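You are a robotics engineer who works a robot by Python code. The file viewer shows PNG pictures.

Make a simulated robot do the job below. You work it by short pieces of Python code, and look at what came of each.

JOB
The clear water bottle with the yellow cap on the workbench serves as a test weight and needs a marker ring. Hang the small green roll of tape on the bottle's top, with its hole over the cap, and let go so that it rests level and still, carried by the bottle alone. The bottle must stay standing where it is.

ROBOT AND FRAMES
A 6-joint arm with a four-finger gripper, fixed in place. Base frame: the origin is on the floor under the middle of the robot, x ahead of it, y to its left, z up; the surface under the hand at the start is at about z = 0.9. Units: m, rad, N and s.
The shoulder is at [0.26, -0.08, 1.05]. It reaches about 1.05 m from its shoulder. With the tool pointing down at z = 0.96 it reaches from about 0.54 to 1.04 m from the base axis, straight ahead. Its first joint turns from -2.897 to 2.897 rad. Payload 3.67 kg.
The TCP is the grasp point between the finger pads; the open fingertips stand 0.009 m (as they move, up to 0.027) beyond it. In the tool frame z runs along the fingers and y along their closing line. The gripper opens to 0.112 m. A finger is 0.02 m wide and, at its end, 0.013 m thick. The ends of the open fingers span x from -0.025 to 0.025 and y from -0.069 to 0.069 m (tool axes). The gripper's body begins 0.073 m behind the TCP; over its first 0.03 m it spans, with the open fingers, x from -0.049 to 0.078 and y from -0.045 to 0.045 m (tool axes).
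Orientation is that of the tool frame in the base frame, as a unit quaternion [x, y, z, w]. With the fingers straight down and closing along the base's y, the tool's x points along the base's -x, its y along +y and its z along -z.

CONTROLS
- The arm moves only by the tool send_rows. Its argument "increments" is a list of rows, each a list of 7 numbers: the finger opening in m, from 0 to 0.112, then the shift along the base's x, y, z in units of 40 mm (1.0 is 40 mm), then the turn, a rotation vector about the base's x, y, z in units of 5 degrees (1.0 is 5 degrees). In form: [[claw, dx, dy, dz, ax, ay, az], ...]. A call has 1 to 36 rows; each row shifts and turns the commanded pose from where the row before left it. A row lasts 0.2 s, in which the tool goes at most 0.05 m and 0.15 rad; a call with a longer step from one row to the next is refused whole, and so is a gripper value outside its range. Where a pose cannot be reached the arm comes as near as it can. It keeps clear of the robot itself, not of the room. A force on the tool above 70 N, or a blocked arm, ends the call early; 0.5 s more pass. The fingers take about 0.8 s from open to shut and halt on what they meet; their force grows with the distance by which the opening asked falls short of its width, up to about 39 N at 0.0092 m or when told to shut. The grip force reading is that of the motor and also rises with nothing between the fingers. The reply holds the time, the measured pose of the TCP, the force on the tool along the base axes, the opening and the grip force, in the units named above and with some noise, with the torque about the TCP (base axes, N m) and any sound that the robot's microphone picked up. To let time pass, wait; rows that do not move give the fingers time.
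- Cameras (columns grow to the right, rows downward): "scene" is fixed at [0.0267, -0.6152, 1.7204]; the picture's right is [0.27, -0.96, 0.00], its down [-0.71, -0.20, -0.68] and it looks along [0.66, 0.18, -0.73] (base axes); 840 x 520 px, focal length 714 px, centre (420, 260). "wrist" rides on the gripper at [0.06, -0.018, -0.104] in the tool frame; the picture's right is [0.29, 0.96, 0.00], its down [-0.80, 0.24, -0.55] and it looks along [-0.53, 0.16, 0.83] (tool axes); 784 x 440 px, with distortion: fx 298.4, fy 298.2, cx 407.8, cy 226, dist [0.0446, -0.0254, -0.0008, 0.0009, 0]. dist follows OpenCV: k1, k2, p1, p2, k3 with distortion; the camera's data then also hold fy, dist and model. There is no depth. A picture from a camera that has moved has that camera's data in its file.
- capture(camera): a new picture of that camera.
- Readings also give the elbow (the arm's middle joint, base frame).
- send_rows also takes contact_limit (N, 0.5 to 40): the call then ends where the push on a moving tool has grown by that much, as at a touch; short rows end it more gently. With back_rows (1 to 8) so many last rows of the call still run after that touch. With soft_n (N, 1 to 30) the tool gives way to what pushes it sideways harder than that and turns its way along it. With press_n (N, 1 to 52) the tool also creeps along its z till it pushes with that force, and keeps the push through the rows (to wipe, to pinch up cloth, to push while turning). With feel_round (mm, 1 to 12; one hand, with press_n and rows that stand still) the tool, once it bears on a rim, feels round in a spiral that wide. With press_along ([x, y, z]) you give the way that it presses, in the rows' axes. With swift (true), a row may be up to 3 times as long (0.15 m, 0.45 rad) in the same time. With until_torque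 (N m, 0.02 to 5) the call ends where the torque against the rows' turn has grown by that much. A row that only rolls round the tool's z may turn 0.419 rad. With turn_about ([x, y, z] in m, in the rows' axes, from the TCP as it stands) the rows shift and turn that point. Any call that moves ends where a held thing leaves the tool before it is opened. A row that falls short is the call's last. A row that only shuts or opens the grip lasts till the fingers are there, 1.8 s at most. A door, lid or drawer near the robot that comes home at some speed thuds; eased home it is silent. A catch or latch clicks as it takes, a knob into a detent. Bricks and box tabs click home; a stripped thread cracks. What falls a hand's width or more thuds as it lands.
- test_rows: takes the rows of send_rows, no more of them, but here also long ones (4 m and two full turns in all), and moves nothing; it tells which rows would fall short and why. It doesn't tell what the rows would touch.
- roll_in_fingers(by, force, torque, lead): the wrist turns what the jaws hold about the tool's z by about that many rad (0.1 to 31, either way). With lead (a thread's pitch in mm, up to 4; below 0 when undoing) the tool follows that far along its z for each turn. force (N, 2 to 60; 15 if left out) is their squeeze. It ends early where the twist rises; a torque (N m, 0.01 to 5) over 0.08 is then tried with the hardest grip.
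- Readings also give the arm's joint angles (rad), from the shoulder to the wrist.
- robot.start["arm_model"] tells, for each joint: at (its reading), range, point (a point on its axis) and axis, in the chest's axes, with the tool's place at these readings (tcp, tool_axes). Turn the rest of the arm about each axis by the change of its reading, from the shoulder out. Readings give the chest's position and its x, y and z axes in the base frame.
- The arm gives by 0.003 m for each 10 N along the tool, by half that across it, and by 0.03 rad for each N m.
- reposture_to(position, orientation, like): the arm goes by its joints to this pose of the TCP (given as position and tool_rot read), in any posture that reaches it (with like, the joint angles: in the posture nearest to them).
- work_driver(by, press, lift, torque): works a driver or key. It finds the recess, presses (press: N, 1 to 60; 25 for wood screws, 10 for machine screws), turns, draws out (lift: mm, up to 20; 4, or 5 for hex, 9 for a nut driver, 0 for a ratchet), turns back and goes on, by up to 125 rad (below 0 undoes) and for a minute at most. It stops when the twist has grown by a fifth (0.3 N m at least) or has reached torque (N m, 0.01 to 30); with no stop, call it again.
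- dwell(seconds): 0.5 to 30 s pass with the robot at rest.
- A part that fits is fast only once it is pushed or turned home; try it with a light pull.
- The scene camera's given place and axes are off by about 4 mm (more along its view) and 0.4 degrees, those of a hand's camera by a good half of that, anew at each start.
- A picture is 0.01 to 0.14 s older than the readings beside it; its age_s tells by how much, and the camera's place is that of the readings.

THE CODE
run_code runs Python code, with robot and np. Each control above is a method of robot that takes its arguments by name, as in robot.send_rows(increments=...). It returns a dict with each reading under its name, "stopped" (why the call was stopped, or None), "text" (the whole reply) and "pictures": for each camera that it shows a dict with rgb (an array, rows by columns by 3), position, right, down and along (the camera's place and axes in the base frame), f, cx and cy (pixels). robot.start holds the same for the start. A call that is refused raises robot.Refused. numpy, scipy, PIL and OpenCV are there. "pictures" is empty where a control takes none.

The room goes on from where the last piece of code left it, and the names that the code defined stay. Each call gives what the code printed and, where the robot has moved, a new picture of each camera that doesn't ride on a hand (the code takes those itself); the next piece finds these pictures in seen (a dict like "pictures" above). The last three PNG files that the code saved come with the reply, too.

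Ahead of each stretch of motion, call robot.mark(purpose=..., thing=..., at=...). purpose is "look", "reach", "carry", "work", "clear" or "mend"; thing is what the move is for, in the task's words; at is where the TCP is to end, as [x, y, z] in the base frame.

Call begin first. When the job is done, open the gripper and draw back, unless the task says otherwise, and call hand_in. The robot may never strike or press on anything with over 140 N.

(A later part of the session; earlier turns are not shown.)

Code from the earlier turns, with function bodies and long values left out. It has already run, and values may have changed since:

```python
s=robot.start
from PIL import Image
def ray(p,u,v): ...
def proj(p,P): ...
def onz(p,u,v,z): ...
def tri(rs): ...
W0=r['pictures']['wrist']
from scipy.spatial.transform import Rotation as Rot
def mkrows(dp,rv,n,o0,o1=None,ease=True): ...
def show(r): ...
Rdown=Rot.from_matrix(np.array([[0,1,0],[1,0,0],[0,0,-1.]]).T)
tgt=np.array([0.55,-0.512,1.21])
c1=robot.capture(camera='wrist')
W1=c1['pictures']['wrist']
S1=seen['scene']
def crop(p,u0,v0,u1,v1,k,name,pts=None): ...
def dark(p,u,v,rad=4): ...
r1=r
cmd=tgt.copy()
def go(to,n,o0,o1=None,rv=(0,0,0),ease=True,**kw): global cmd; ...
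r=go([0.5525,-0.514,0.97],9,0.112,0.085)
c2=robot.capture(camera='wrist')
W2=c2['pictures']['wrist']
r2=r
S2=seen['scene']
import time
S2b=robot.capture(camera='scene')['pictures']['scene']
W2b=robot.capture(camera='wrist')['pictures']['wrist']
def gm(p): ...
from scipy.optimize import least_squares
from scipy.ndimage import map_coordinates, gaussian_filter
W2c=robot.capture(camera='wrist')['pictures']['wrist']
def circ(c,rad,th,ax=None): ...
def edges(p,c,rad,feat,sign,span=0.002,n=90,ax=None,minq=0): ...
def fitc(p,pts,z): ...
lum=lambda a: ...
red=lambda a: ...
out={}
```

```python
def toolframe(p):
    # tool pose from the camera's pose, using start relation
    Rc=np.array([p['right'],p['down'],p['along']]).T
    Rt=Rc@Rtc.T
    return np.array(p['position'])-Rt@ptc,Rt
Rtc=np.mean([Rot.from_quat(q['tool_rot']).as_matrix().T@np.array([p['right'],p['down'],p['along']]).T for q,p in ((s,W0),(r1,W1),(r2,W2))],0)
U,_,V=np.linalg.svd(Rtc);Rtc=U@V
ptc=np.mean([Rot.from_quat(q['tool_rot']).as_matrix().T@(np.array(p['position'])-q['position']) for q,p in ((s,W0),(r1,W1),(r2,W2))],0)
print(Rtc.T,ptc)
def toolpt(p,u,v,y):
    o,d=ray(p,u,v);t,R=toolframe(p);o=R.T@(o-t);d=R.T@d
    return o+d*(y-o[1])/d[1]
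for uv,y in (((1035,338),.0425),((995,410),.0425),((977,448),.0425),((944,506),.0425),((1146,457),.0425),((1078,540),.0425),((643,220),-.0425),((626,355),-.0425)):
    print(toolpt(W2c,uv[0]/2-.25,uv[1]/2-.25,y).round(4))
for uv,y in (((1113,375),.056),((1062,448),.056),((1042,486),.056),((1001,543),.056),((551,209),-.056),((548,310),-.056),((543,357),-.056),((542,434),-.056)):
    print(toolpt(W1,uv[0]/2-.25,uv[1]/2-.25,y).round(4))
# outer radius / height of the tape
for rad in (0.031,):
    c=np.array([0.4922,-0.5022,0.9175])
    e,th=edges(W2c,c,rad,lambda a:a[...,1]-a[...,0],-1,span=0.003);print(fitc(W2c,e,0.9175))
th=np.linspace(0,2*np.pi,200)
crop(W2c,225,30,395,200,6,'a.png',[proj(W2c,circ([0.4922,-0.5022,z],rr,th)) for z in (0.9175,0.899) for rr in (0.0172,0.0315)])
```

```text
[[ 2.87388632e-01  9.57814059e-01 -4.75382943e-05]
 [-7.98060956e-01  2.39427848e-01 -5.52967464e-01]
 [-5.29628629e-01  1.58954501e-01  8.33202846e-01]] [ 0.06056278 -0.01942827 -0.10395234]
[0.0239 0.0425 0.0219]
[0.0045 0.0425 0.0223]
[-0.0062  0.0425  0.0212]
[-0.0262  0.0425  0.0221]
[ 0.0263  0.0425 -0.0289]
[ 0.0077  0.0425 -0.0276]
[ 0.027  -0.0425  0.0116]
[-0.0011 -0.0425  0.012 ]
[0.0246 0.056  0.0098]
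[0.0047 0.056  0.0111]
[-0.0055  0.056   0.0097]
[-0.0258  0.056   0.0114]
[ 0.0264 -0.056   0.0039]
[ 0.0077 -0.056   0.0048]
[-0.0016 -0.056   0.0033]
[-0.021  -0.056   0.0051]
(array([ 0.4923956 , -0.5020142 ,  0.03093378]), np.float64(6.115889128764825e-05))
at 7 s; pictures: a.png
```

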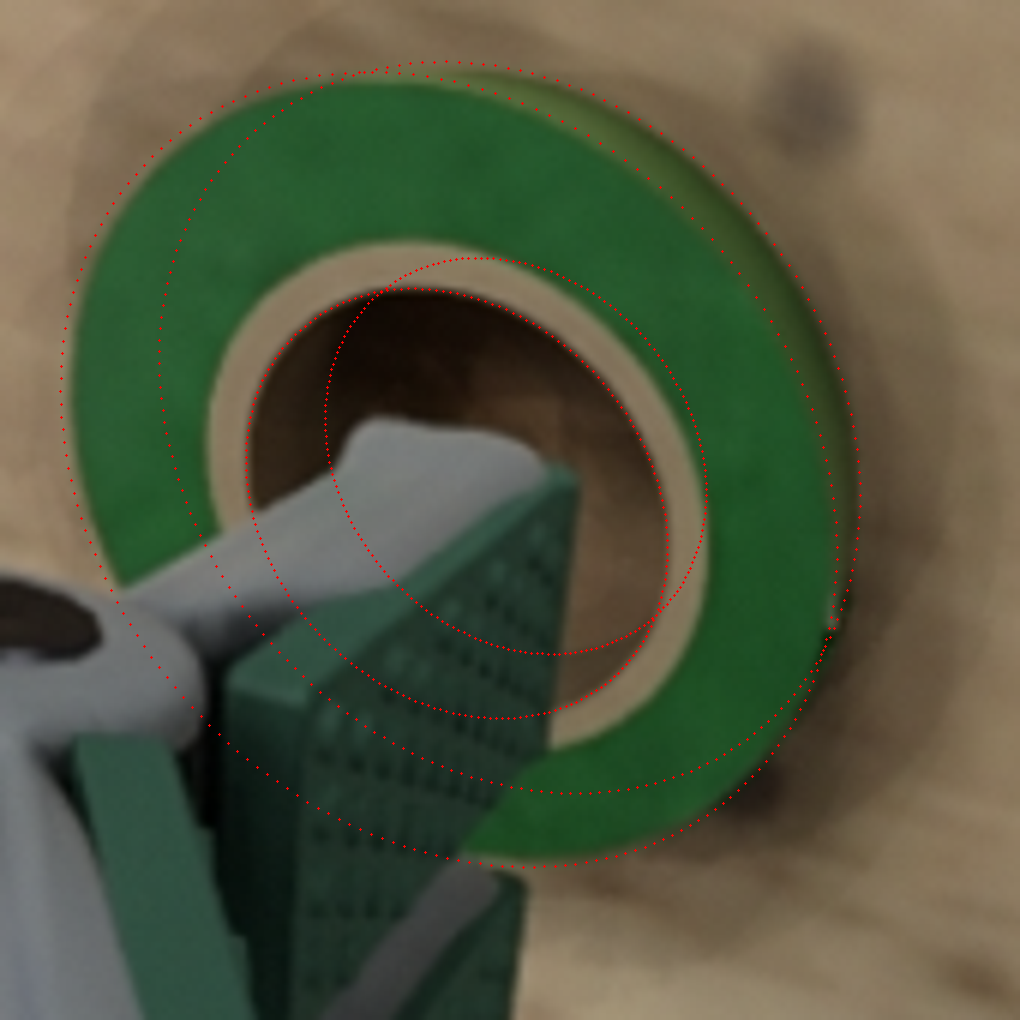

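```python
def path(pts,ops,**kw):
    global cmd
    rows=[];p=cmd.copy()
    for q,o in zip(pts,ops):
        q=np.array(q,float);rows.append([float(o)]+[float(x) for x in (q-p)/0.04]+[0.,0.,0.]);p=q
    r=robot.send_rows(increments=rows,**kw);cmd=p;show(r);return r
sm=lambda t:(lambda u:u*u*(3-2*u))(np.clip(t,0,1))
goal=np.array([0.493,-0.505,0.926]);st=cmd.copy();n=9
pts=[]
for i in range(1,n+1):
    a=sm(i/5);b=sm((i-1)/8)
    pts.append([st[0]+(goal[0]-st[0])*a,st[1]+(goal[1]-st[1])*a,st[2]+(goal[2]-st[2])*b])
print(np.round(pts,4))
robot.mark(purpose='reach',thing='green roll of tape',at=[0.493,-0.502,0.926])
r3=path(pts,[0.085]*n)
W3=robot.capture(camera='wrist')['pictures']['wrist']
Image.fromarray(W3['rgb']).resize((1568,880),Image.BICUBIC).save('w3.png')
c=np.array([0.4922,-0.5022,0.9175])
for it in range(2):
    e,_=edges(W3,c,0.0172,lum,1);x,res=fitc(W3,e,0.9175);c[:2]=x[:2];print(x,res,len(e))
```

```text
[[ 0.5463 -0.5131  0.97  ]
 [ 0.5316 -0.5108  0.9681]
 [ 0.5139 -0.5082  0.9631]
 [ 0.4992 -0.5059  0.9561]
 [ 0.493  -0.505   0.948 ]
 [ 0.493  -0.505   0.9399]
 [ 0.493  -0.505   0.9329]
 [ 0.493  -0.505   0.9279]
 [ 0.493  -0.505   0.926 ]]
{'time': 8.9, 'position': [0.4918, -0.5036, 0.927], 'tool_rot': [0.707, 0.708, 0.002, 0.001], 'wrist_force': [0.0, -0.6, -0.3], 'torque': [-0.02, 0.0, 0.03], 'opening': 0.0844, 'gripper_force': 0.1, 'stopped': None}
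[ 0.49242637 -0.50103612  0.01712396] 3.536438494928899e-05 68
[ 0.49243122 -0.50104421  0.01712489] 2.5126143905014955e-05 64
at 9 s; pictures: scene, w3.png
```

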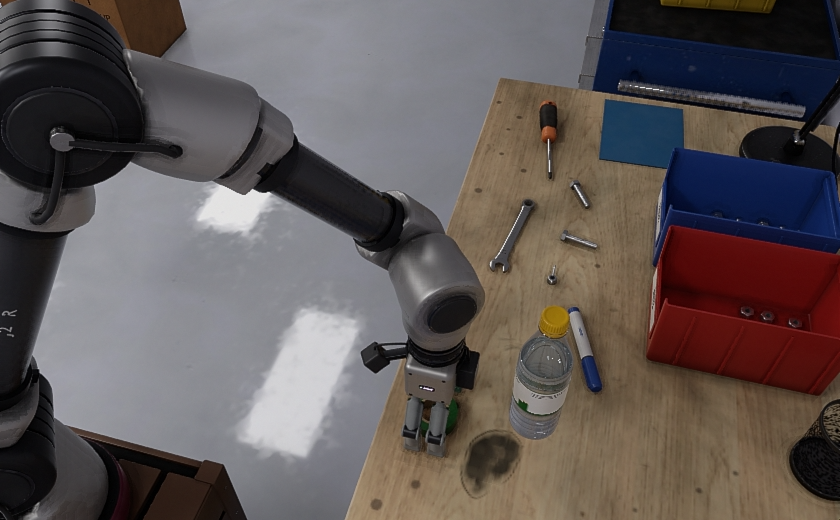

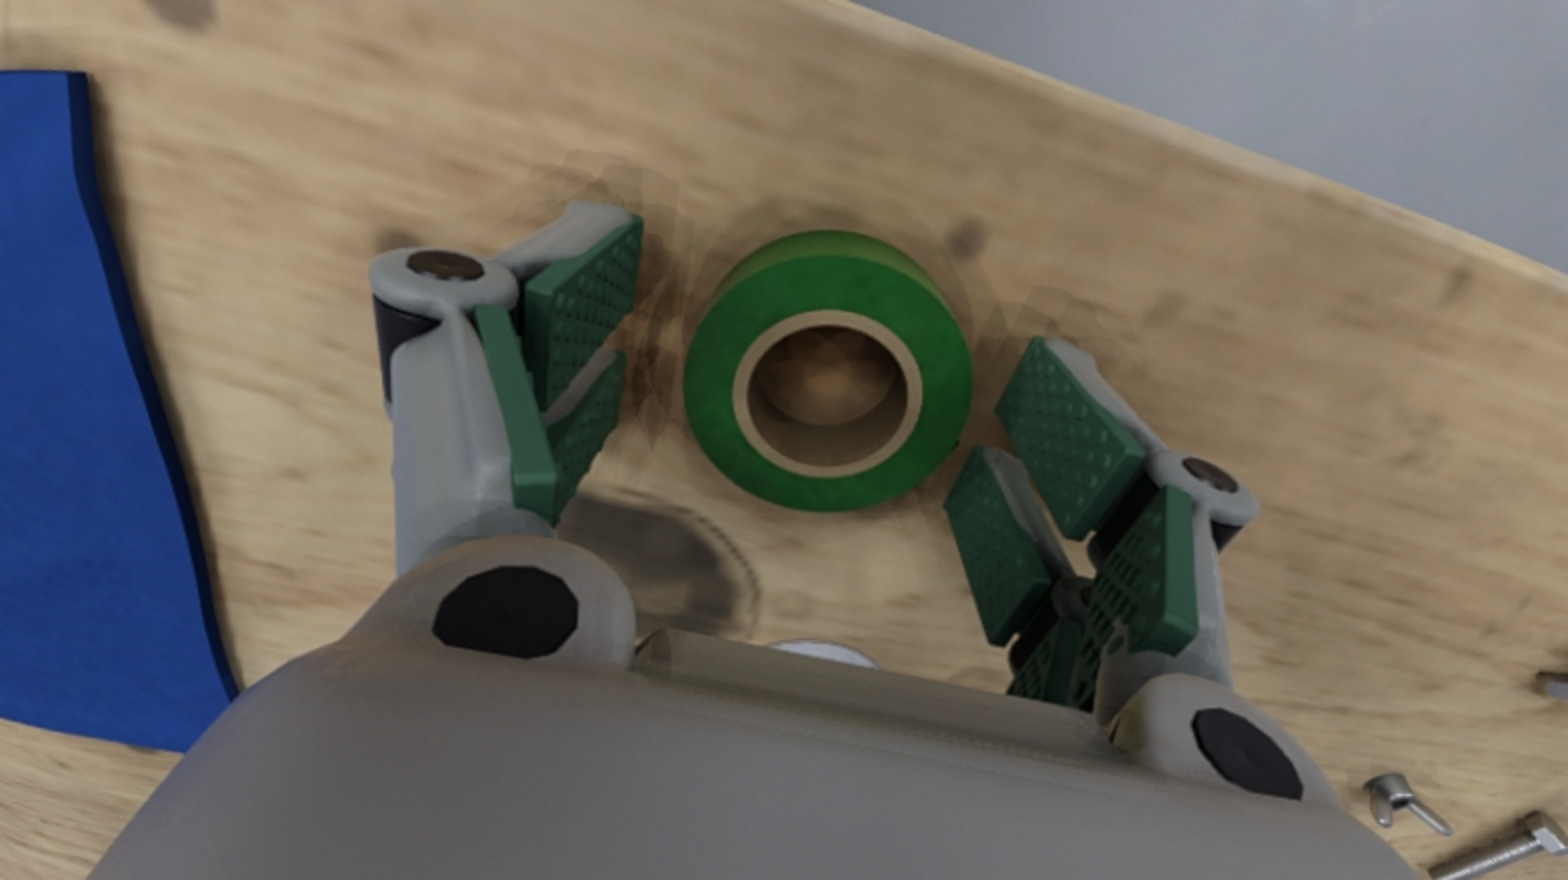

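```python
robot.mark(purpose='reach',thing='green roll of tape',at=[0.493,-0.502,0.926])
g=cmd+[0.001,0.0016,-0.0003]
r4=path([(cmd+g)/2,g,g,g,g],[0.074,0.064,0.055,0.055,0.055])
W4=robot.capture(camera='wrist')['pictures']['wrist']
Image.fromarray(W4['rgb']).resize((1568,880),Image.BICUBIC).save('w4.png')
for it in range(2):
    e,_=edges(W4,c,0.0172,lum,1);x,res=fitc(W4,e,0.9175);c[:2]=x[:2];print(x,res,len(e))
```

```text
{'time': 10.9, 'position': [0.4936, -0.5027, 0.9276], 'tool_rot': [0.707, 0.707, 0.001, -0.001], 'wrist_force': [0.0, 0.2, -1.1], 'torque': [-0.02, 0.01, 0.03], 'opening': 0.0602, 'gripper_force': 14.9, 'stopped': None}
[ 0.49121325 -0.50342172  0.01739546] 3.033905507606599e-05 41
[ 0.49120542 -0.50347451  0.01741594] 3.178934163411071e-05 58
at 11 s; pictures: scene, w4.png
```

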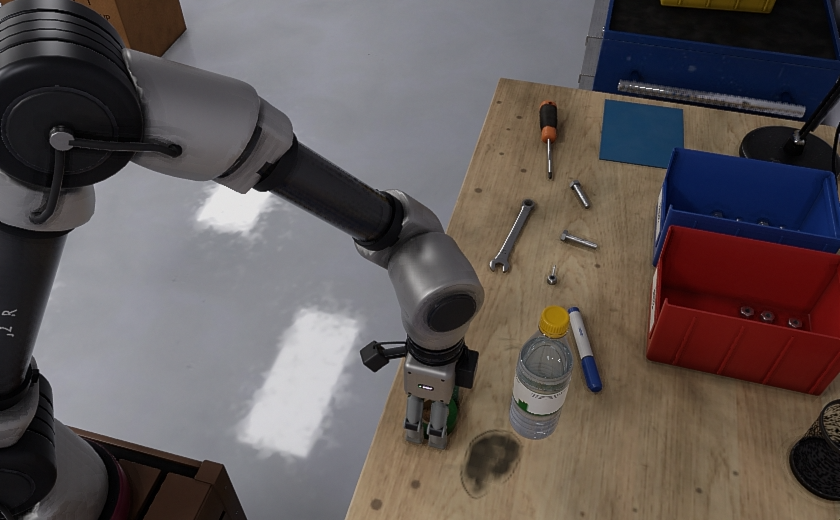

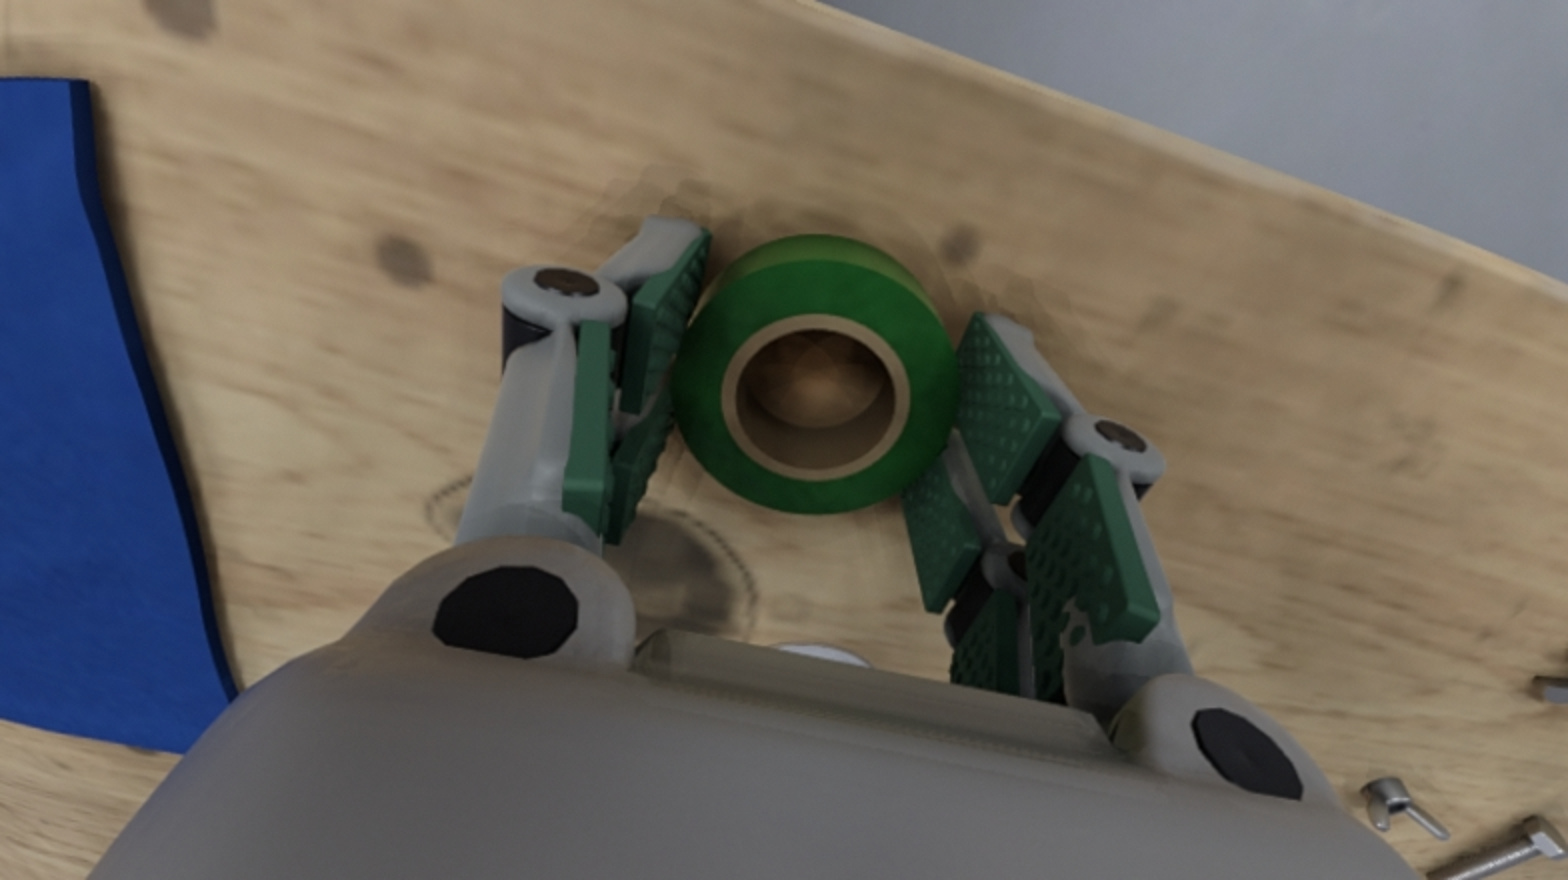

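```python
robot.mark(purpose='carry',thing='green roll of tape onto the bottle top',at=[0.526,-0.625,1.125])
goal=np.array([0.520,-0.533,1.168]);st=cmd.copy();n=10
pts=[]
for i in range(1,n+1):
    a=sm((i-4)/6);b=sm(i/10)
    pts.append([st[0]+(goal[0]-st[0])*a,st[1]+(goal[1]-st[1])*a,st[2]+(goal[2]-st[2])*b])
r5=path(pts,[0.055]*n)
def caps(cam,n=5):
    L=[robot.capture(camera=cam)['pictures'][cam] for _ in range(n)]
    p=dict(L[-1]);p['rgb']=np.mean([q['rgb'] for q in L[1:]],0).round().astype(np.uint8)
    for k in ('position','right','down','along'):p[k]=np.mean([q[k] for q in L[1:]],0)
    print(np.round([q['position'] for q in L],4).tolist())
    return p
W5=caps('wrist')
Image.fromarray(W5['rgb']).resize((1568,880),Image.BICUBIC).save('w5.png')
```

```text
{'time': 13.3, 'position': [0.5205, -0.5318, 1.1681], 'tool_rot': [0.706, 0.708, 0.0, 0.0], 'wrist_force': [0.2, -0.3, -0.2], 'torque': [0.02, -0.01, -0.02], 'opening': 0.0602, 'gripper_force': 14.0, 'stopped': None}
[[0.5007, -0.4711, 1.2728], [0.5007, -0.4711, 1.2728], [0.5007, -0.4711, 1.2728], [0.5007, -0.4711, 1.2728], [0.5007, -0.4711, 1.2728]]
at 13 s; pictures: scene, w5.png
```

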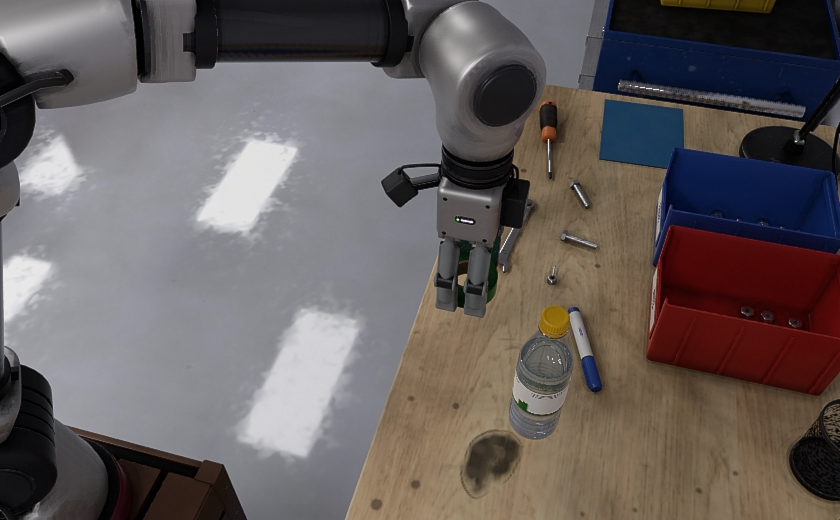

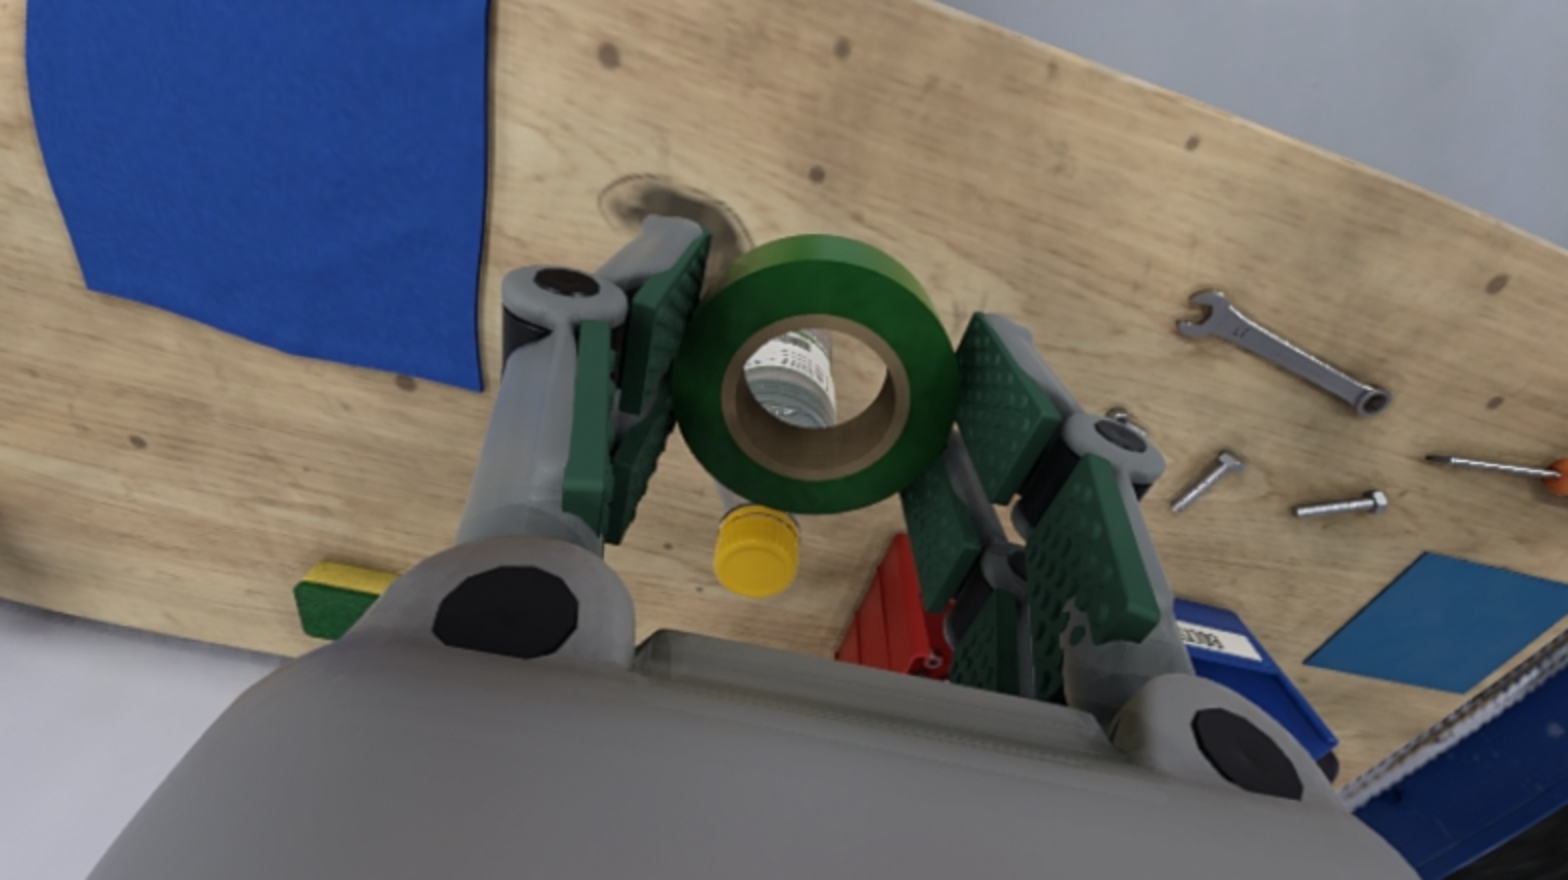

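```python
from scipy.spatial import ConvexHull
from skimage import measure
```

```text
Traceback (most recent call last):
  File "code12", line 2, in <module>
    from skimage import measure
ModuleNotFoundError: No module named 'skimage'
at 13 s; pictures: none, as the robot has not moved
```

```python
from scipy.spatial import ConvexHull
S5=seen['scene']
yel=lambda a:(a[...,0]+a[...,1])/2-a[...,2]
def outline(p,uv,rmax,n=120):
    a=p['rgb'].astype(float);F=yel(a)
    th=np.linspace(0,2*np.pi,n,endpoint=False);rs=np.arange(0,rmax,0.05);o=[]
    for t in th:
        v=map_coordinates(F,[uv[1]+rs*np.sin(t),uv[0]+rs*np.cos(t)],order=1)
        hi=np.median(v[:len(v)//2]);lo=v[-20:].mean();i=np.nonzero(v>(hi+lo)/2)[0].max()
        hi=v[max(0,i-50):i-30].mean();lo=v[min(i+40,len(v)-10):min(i+60,len(v))].mean();i=np.nonzero(v[:i+40]>(hi+lo)/2)[0].max()
        o.append([uv[0]+rs[i]*np.cos(t),uv[1]+rs[i]*np.sin(t)])
    return np.array(o)
O={'W1':(W1,outline(W1,(344,253),27)),'W5':(W5,outline(W5,(378,275),30)),'S':(S5,outline(S5,(554,321),22))}
th=np.linspace(0,2*np.pi,120,endpoint=False)
def capsil(p,x,ch=0.0015):
    cx,cy,cz,rad,h=x
    P=np.vstack([circ([cx,cy,cz],rad-ch,th),circ([cx,cy,cz-ch*0.3],rad-ch*0.3,th),circ([cx,cy,cz-ch],rad,th),circ([cx,cy,cz-h],rad,th)])
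    return proj(p,P)
def sd(p,x,pts):
    H=ConvexHull(capsil(p,x));return (pts@H.equations[:,:2].T+H.equations[:,2]).max(1)
for use in (('W1','W5'),('W1','S'),('W5','S'),('W1','W5','S')):
    f=lambda x:np.concatenate([sd(O[k][0],x,O[k][1]) for k in use])
    o=least_squares(f,[0.525,-0.625,1.114,0.0155,0.018],loss='soft_l1',f_scale=0.3,x_scale=0.001,diff_step=1e-5)
    print(use,o.x.round(4),np.sqrt(np.mean(o.fun**2)).round(2))
    if use==('W1','W5'):xcap=o.x
crop(W5,338,235,418,315,12,'a.png',[O['W5'][1]])
crop(W5,325,105,495,275,6,'b.png')
```

```text
('W1', 'W5') [ 0.5241 -0.6227  1.1199  0.0147  0.018 ] 0.22
('W1', 'S') [ 0.5243 -0.6254  1.1176  0.015   0.0182] 0.77
('W5', 'S') [ 0.5248 -0.6257  1.117   0.015   0.018 ] 0.68
('W1', 'W5', 'S') [ 0.5244 -0.6253  1.1173  0.0149  0.0182] 0.68
at 13 s; pictures: a.png, b.png
```

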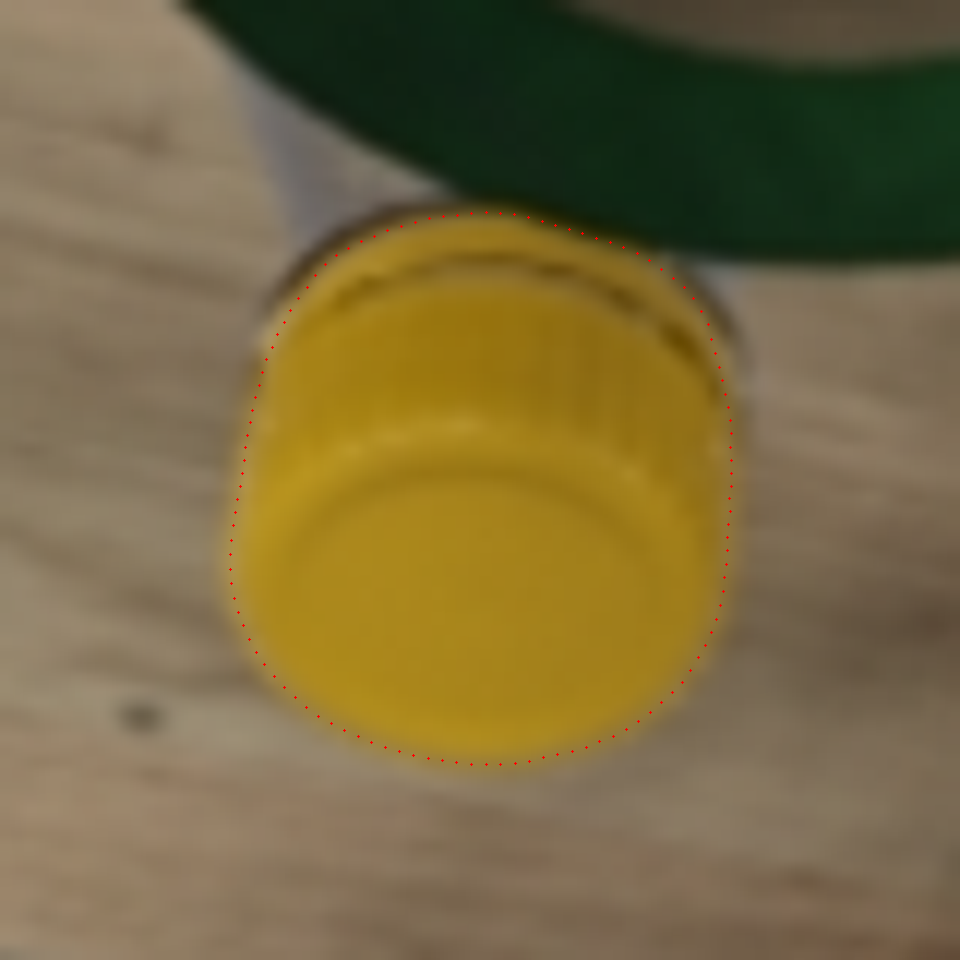

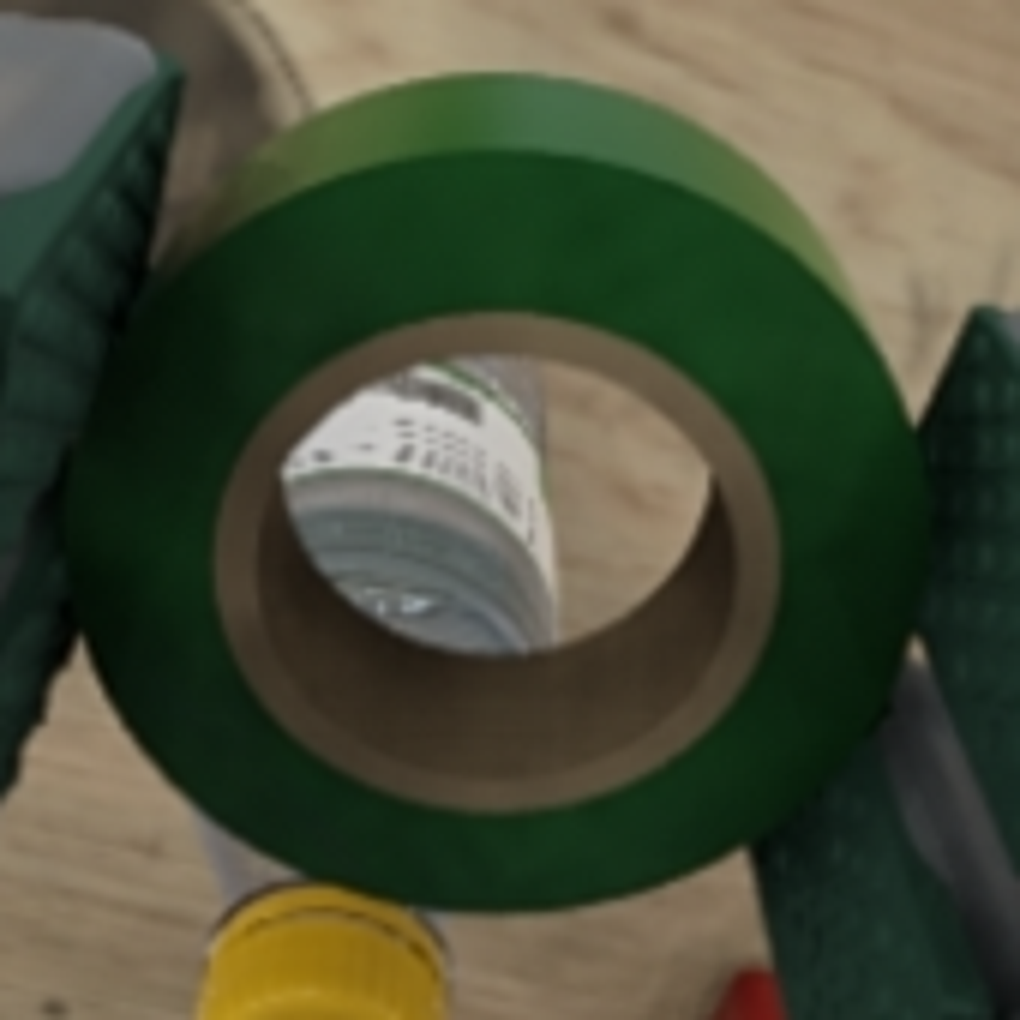

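```python
def fit_tape(p,c0,verbose=True):
    grn=lambda a:a[...,1]-a[...,0]
    e_core,_=edges(p,c0,0.0205,grn,1,span=0.002,n=120)
    # lens seen through the hole: top edge near side, bottom edge far side
    e_out,t=edges(p,c0,0.031,lambda a:a[...,0],1,span=0.002,n=180)
    e_bot,tb=edges(p,c0-[0,0,0.019],0.0172,lum,-1,span=0.003,n=180)
    e_bot=e_bot[(np.sin(tb)<-0.3)]
    e_far=e_out[np.sin(t)<-0.6]
    def axes(x):
        R=Rot.from_rotvec([x[3],x[4],0]).as_matrix();return R
    def res(pts,c,R,rad):
        o=[]
        for u,v in pts:
            O_,d=ray(p,u,v);n=R[:,2];X=O_+d*((c-O_)@n)/(d@n);o.append(np.linalg.norm(X-c)-rad)
        return np.array(o)
    def f(x):
        R=axes(x);c=x[:3]
        return np.r_[res(e_core,c,R,0.0205),res(e_bot,c-R[:,2]*x[5],R,0.0172),res(e_far,c,R,x[6])]*1000
    o=least_squares(f,np.r_[c0,0,0,0.019,0.031],loss='cauchy',f_scale=0.1,x_scale=[.001,.001,.001,.01,.01,.001,.001])
    if verbose:print(o.x.round(4),np.median(np.abs(o.fun)).round(3),len(e_core),len(e_bot),len(e_far))
    return o.x
t5,R5=toolframe(W5);t4,R4=toolframe(W4);print(t4,t5)
c0=np.array([0.4912,-0.5035,0.9175])-t4+t5
x5=fit_tape(W5,c0)
tape_t=R5.T@(x5[:3]-t5);print('tape top in tool',tape_t)
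print(Rot.from_matrix(R5@Rdown.as_matrix().T).as_rotvec())
```

```text
[ 0.49265522 -0.50324732  0.92809744] [ 0.5205027  -0.53179777  1.16899901]
[ 0.519  -0.5316  1.1592  0.0018  0.0036  0.0185  0.0309] 0.039 120 73 53
tape top in tool [ 0.00020566 -0.00153935  0.00976652]
[-0.00191146 -0.00173495  0.00330702]
at 13 s; pictures: none, as the robot has not moved
```

```python
goal=cmd+np.array([0.0055,-0.0945,-0.012]);st=cmd.copy();n=7
pts=[]
for i in range(1,n+1):
    a=sm(i/6);b=sm((i-2)/5)
    pts.append([st[0]+(goal[0]-st[0])*a,st[1]+(goal[1]-st[1])*a,st[2]+(goal[2]-st[2])*b])
r6=path(pts,[0.055]*n)
W6=caps('wrist');S6=caps('scene')
t6,R6=toolframe(W6);print(t6,t6+R6@tape_t,cmd)
crop(W6,325,85,495,275,6,'b.png')
crop(S6,500,230,620,370,8,'a.png')
```

```text
{'time': 15.2, 'position': [0.5248, -0.6278, 1.1556], 'tool_rot': [0.706, 0.708, 0.0, 0.0], 'wrist_force': [-1.1, -0.2, -0.4], 'torque': [0.01, -0.03, -0.02], 'opening': 0.0602, 'gripper_force': 14.9, 'stopped': None}
[[0.5046, -0.5672, 1.2592], [0.5046, -0.5672, 1.2592], [0.5046, -0.5672, 1.2592], [0.5046, -0.5672, 1.2592], [0.5046, -0.5672, 1.2592]]
[[0.0267, -0.6152, 1.7204], [0.0267, -0.6152, 1.7204], [0.0267, -0.6152, 1.7204], [0.0267, -0.6152, 1.7204], [0.0267, -0.6152, 1.7204]]
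[ 0.52418668 -0.62797198  1.15539688] [ 0.52265217 -0.62779132  1.1456288 ] [ 0.5255 -0.6275  1.156 ]
at 15 s; pictures: scene, b.png, a.png
```

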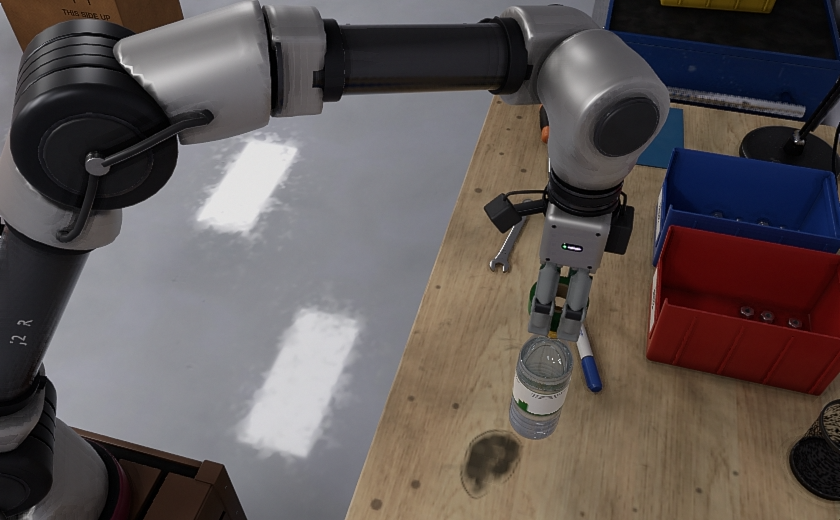

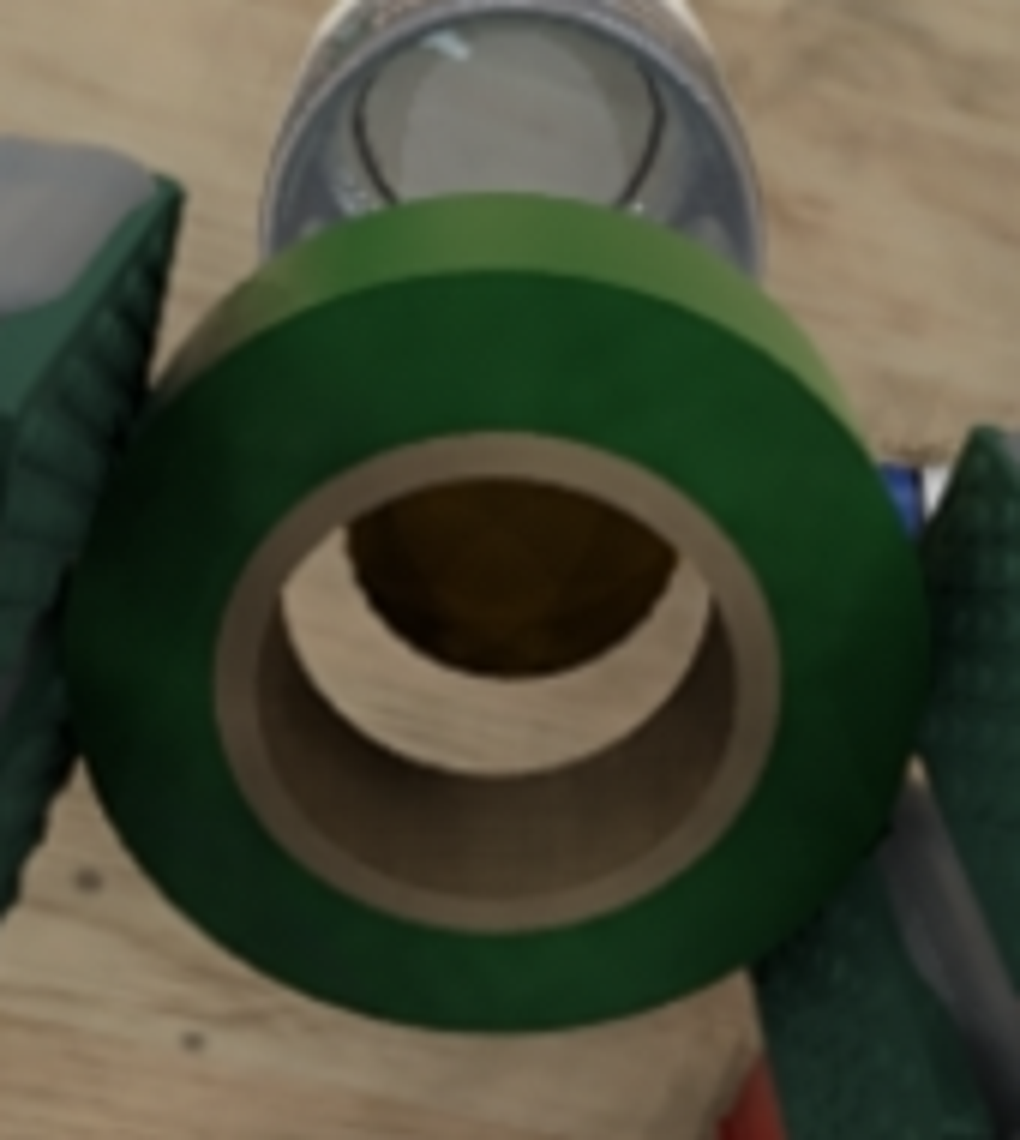

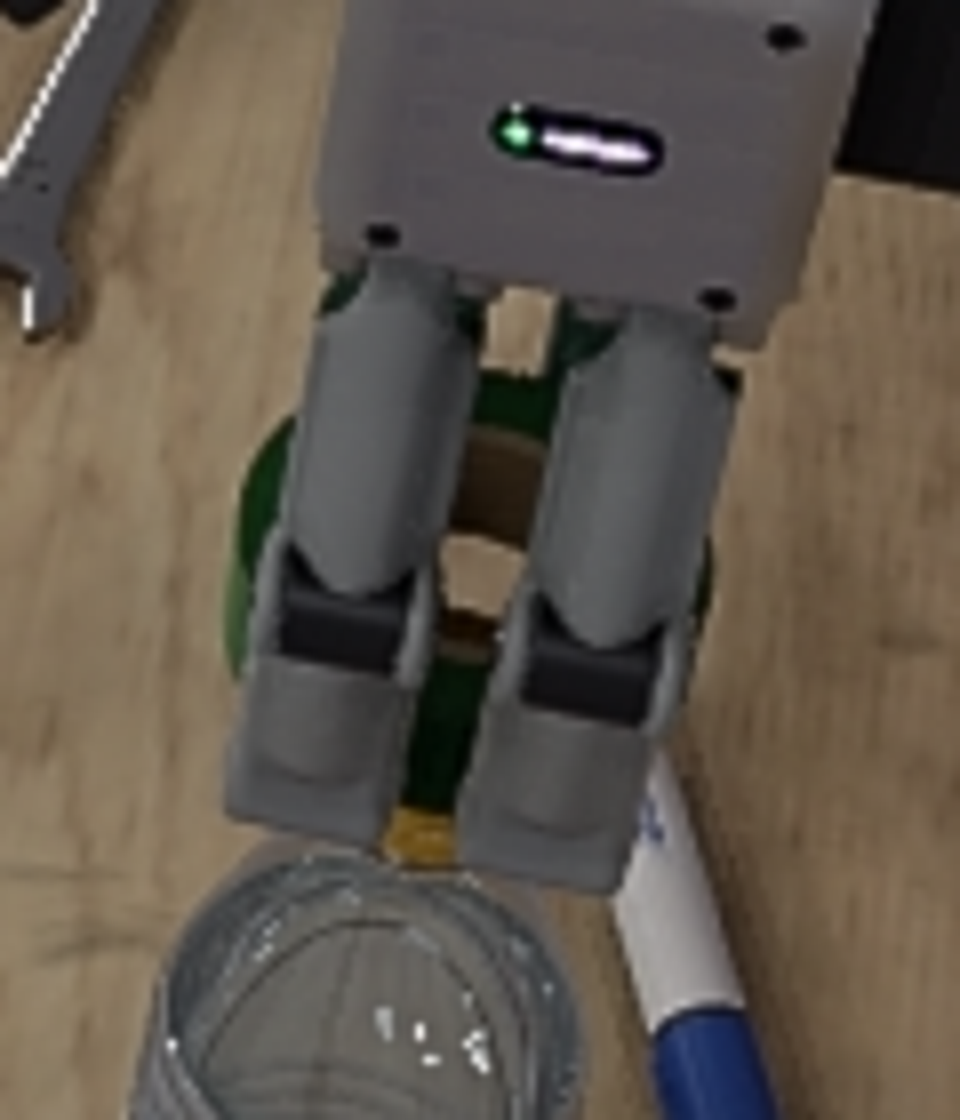

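```python
a=W6['rgb'].astype(float);F=a.sum(2)**1.0
c_uv=np.array([325+515/6,85+520/6]);pts=[]
for t in np.radians(np.linspace(15,170,40)):
    rs=np.arange(20,32,0.05);v=map_coordinates(F,[c_uv[1]+rs*np.sin(t),c_uv[0]+rs*np.cos(t)],order=3)
    i=np.gradient(gaussian_filter(v,6)).argmax();pts.append(c_uv+rs[i]*np.array([np.cos(t),np.sin(t)]))
O['W6']=(W6,np.array(pts))
for use in (('W1','W6'),('W5','W6'),('W1','W5','W6')):
    f=lambda x:np.concatenate([sd(O[k][0],x,O[k][1])*(2 if k=='W6' else 1) for k in use])
    o=least_squares(f,[0.525,-0.625,1.114,0.0155,0.018],loss='soft_l1',f_scale=0.3,x_scale=0.001,diff_step=1e-5)
    print(use,o.x.round(4),np.sqrt(np.mean(o.fun**2)).round(2))
xcap=o.x
x6=fit_tape(W6,t6+R6@tape_t)
crop(W6,360,140,460,240,10,'b.png',[O['W6'][1],capsil(W6,xcap)])
# the scene view: tape and cap as the wrist places them, against what the picture shows
tp=x6[:3]
xs=least_squares(lambda d:sd(dict(S5,cx=420+d[0],cy=260+d[1]),xcap,O['S'][1]),[0,0],loss='soft_l1',f_scale=0.3,diff_step=None)
print('scene shift',xs.x,np.sqrt(np.mean(xs.fun**2)))
Sx=dict(S6,cx=420+xs.x[0],cy=260+xs.x[1])
crop(S6,515,260,605,350,11,'a.png',[proj(Sx,circ(tp-[0,0,dz],rr,th)) for dz in (0,0.0185) for rr in (0.0172,0.031)])
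```

```text
('W1', 'W6') [ 0.524  -0.6276  1.1148  0.015   0.0192] 0.25
('W5', 'W6') [ 0.5245 -0.6277  1.1148  0.015   0.0187] 0.66
('W1', 'W5', 'W6') [ 0.5242 -0.6274  1.1151  0.015   0.0188] 0.55
[ 5.2270e-01 -6.2780e-01  1.1456e+00  1.0000e-04  4.8000e-03  1.8500e-02
  3.0900e-02] 0.038 120 73 53
scene shift [-0.54529246 -3.1006793 ] 0.16700132479106974
at 15 s; pictures: b.png, a.png
```

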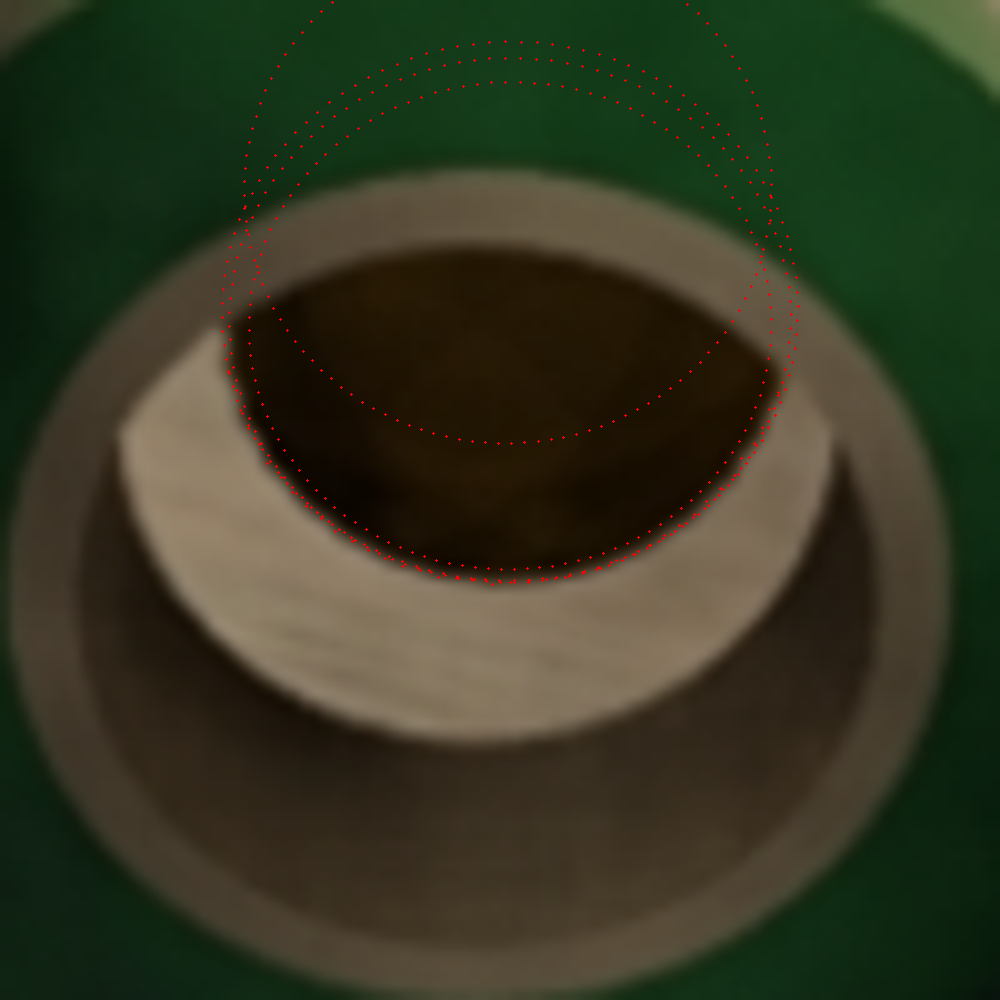

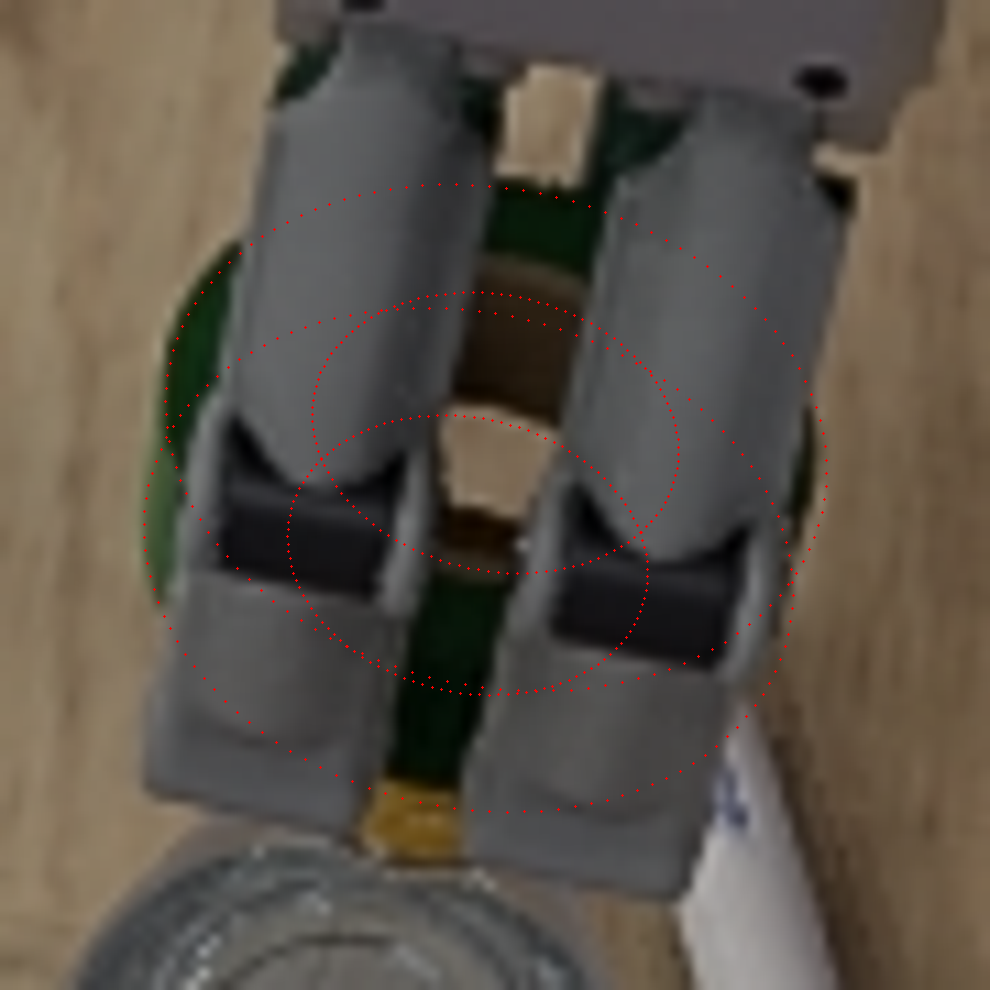

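```python
robot.mark(purpose='carry',thing='green roll of tape onto the bottle top',at=[0.526,-0.6275,1.12])
st=cmd.copy()
pts=[st+[0.0008,0,-0.003],st+[0.0013,0,-0.007],st+[0.0013,0,-0.011],st+[0.0013,0,-0.015],st+[0.0013,0,-0.019],st+[0.0013,0,-0.023]]
r7=path(pts,[0.055]*len(pts),contact_limit=3)
print(r7['text'])
W7=caps('wrist',3)
t7,R7=toolframe(W7);print(t7,t7+R7@tape_t,cmd)
x7=fit_tape(W7,t7+R7@tape_t)
crop(W7,325,85,495,275,6,'b.png',[proj(W7,circ(xcap[:3]-[0,0,0.001],0.0148,th))])
```

```text
{'time': 16.8, 'position': [0.526, -0.6262, 1.1422], 'tool_rot': [0.706, 0.708, 0.001, -0.001], 'wrist_force': [0.0, 1.2, -0.3], 'torque': [0.04, -0.01, -0.03], 'opening': 0.0602, 'gripper_force': 14.3, 'stopped': "stopped in row 6: the force on the tool changed by as much as was asked; the commanded pose now lies on the row's line, as far along as the tool got"}
time: 16.8
position: [0.526, -0.6262, 1.1422]
tool_rot: [0.706, 0.708, 0.001, -0.001]
wrist_force: [0.0, 1.2, -0.3]
torque: [0.04, -0.01, -0.03]
opening: 0.0602
gripper_force: 14.3
joint angles: [1.005, 0.459, 0.0, 1.299, 0.002, 1.382, 0.565]
elbow: [0.3793, -0.2689, 1.413]
joints allow a turn about the tool's z of: [2.443, -3.491]
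chest position: [0.2621, -0.0021, 1.0492]
chest axes: [[1.0, 0.0, -0.0014], [0.0, 1.0, 0.0018], [0.0014, -0.0018, 1.0]]
stopped in row 6: the force on the tool changed by as much as was asked; the commanded pose now lies on the row's line, as far along as the tool got
[[0.5075, -0.5652, 1.2464], [0.5075, -0.5652, 1.2464], [0.5075, -0.5652, 1.2464]]
[ 0.52714937 -0.62574726  1.14248386] [ 0.52562113 -0.62554562  1.13271565] [ 0.5268 -0.6275  1.133 ]
[ 0.5257 -0.6246  1.1329 -0.0814  0.0157  0.0183  0.0309] 0.044 120 73 53
at 17 s; pictures: scene, b.png
```

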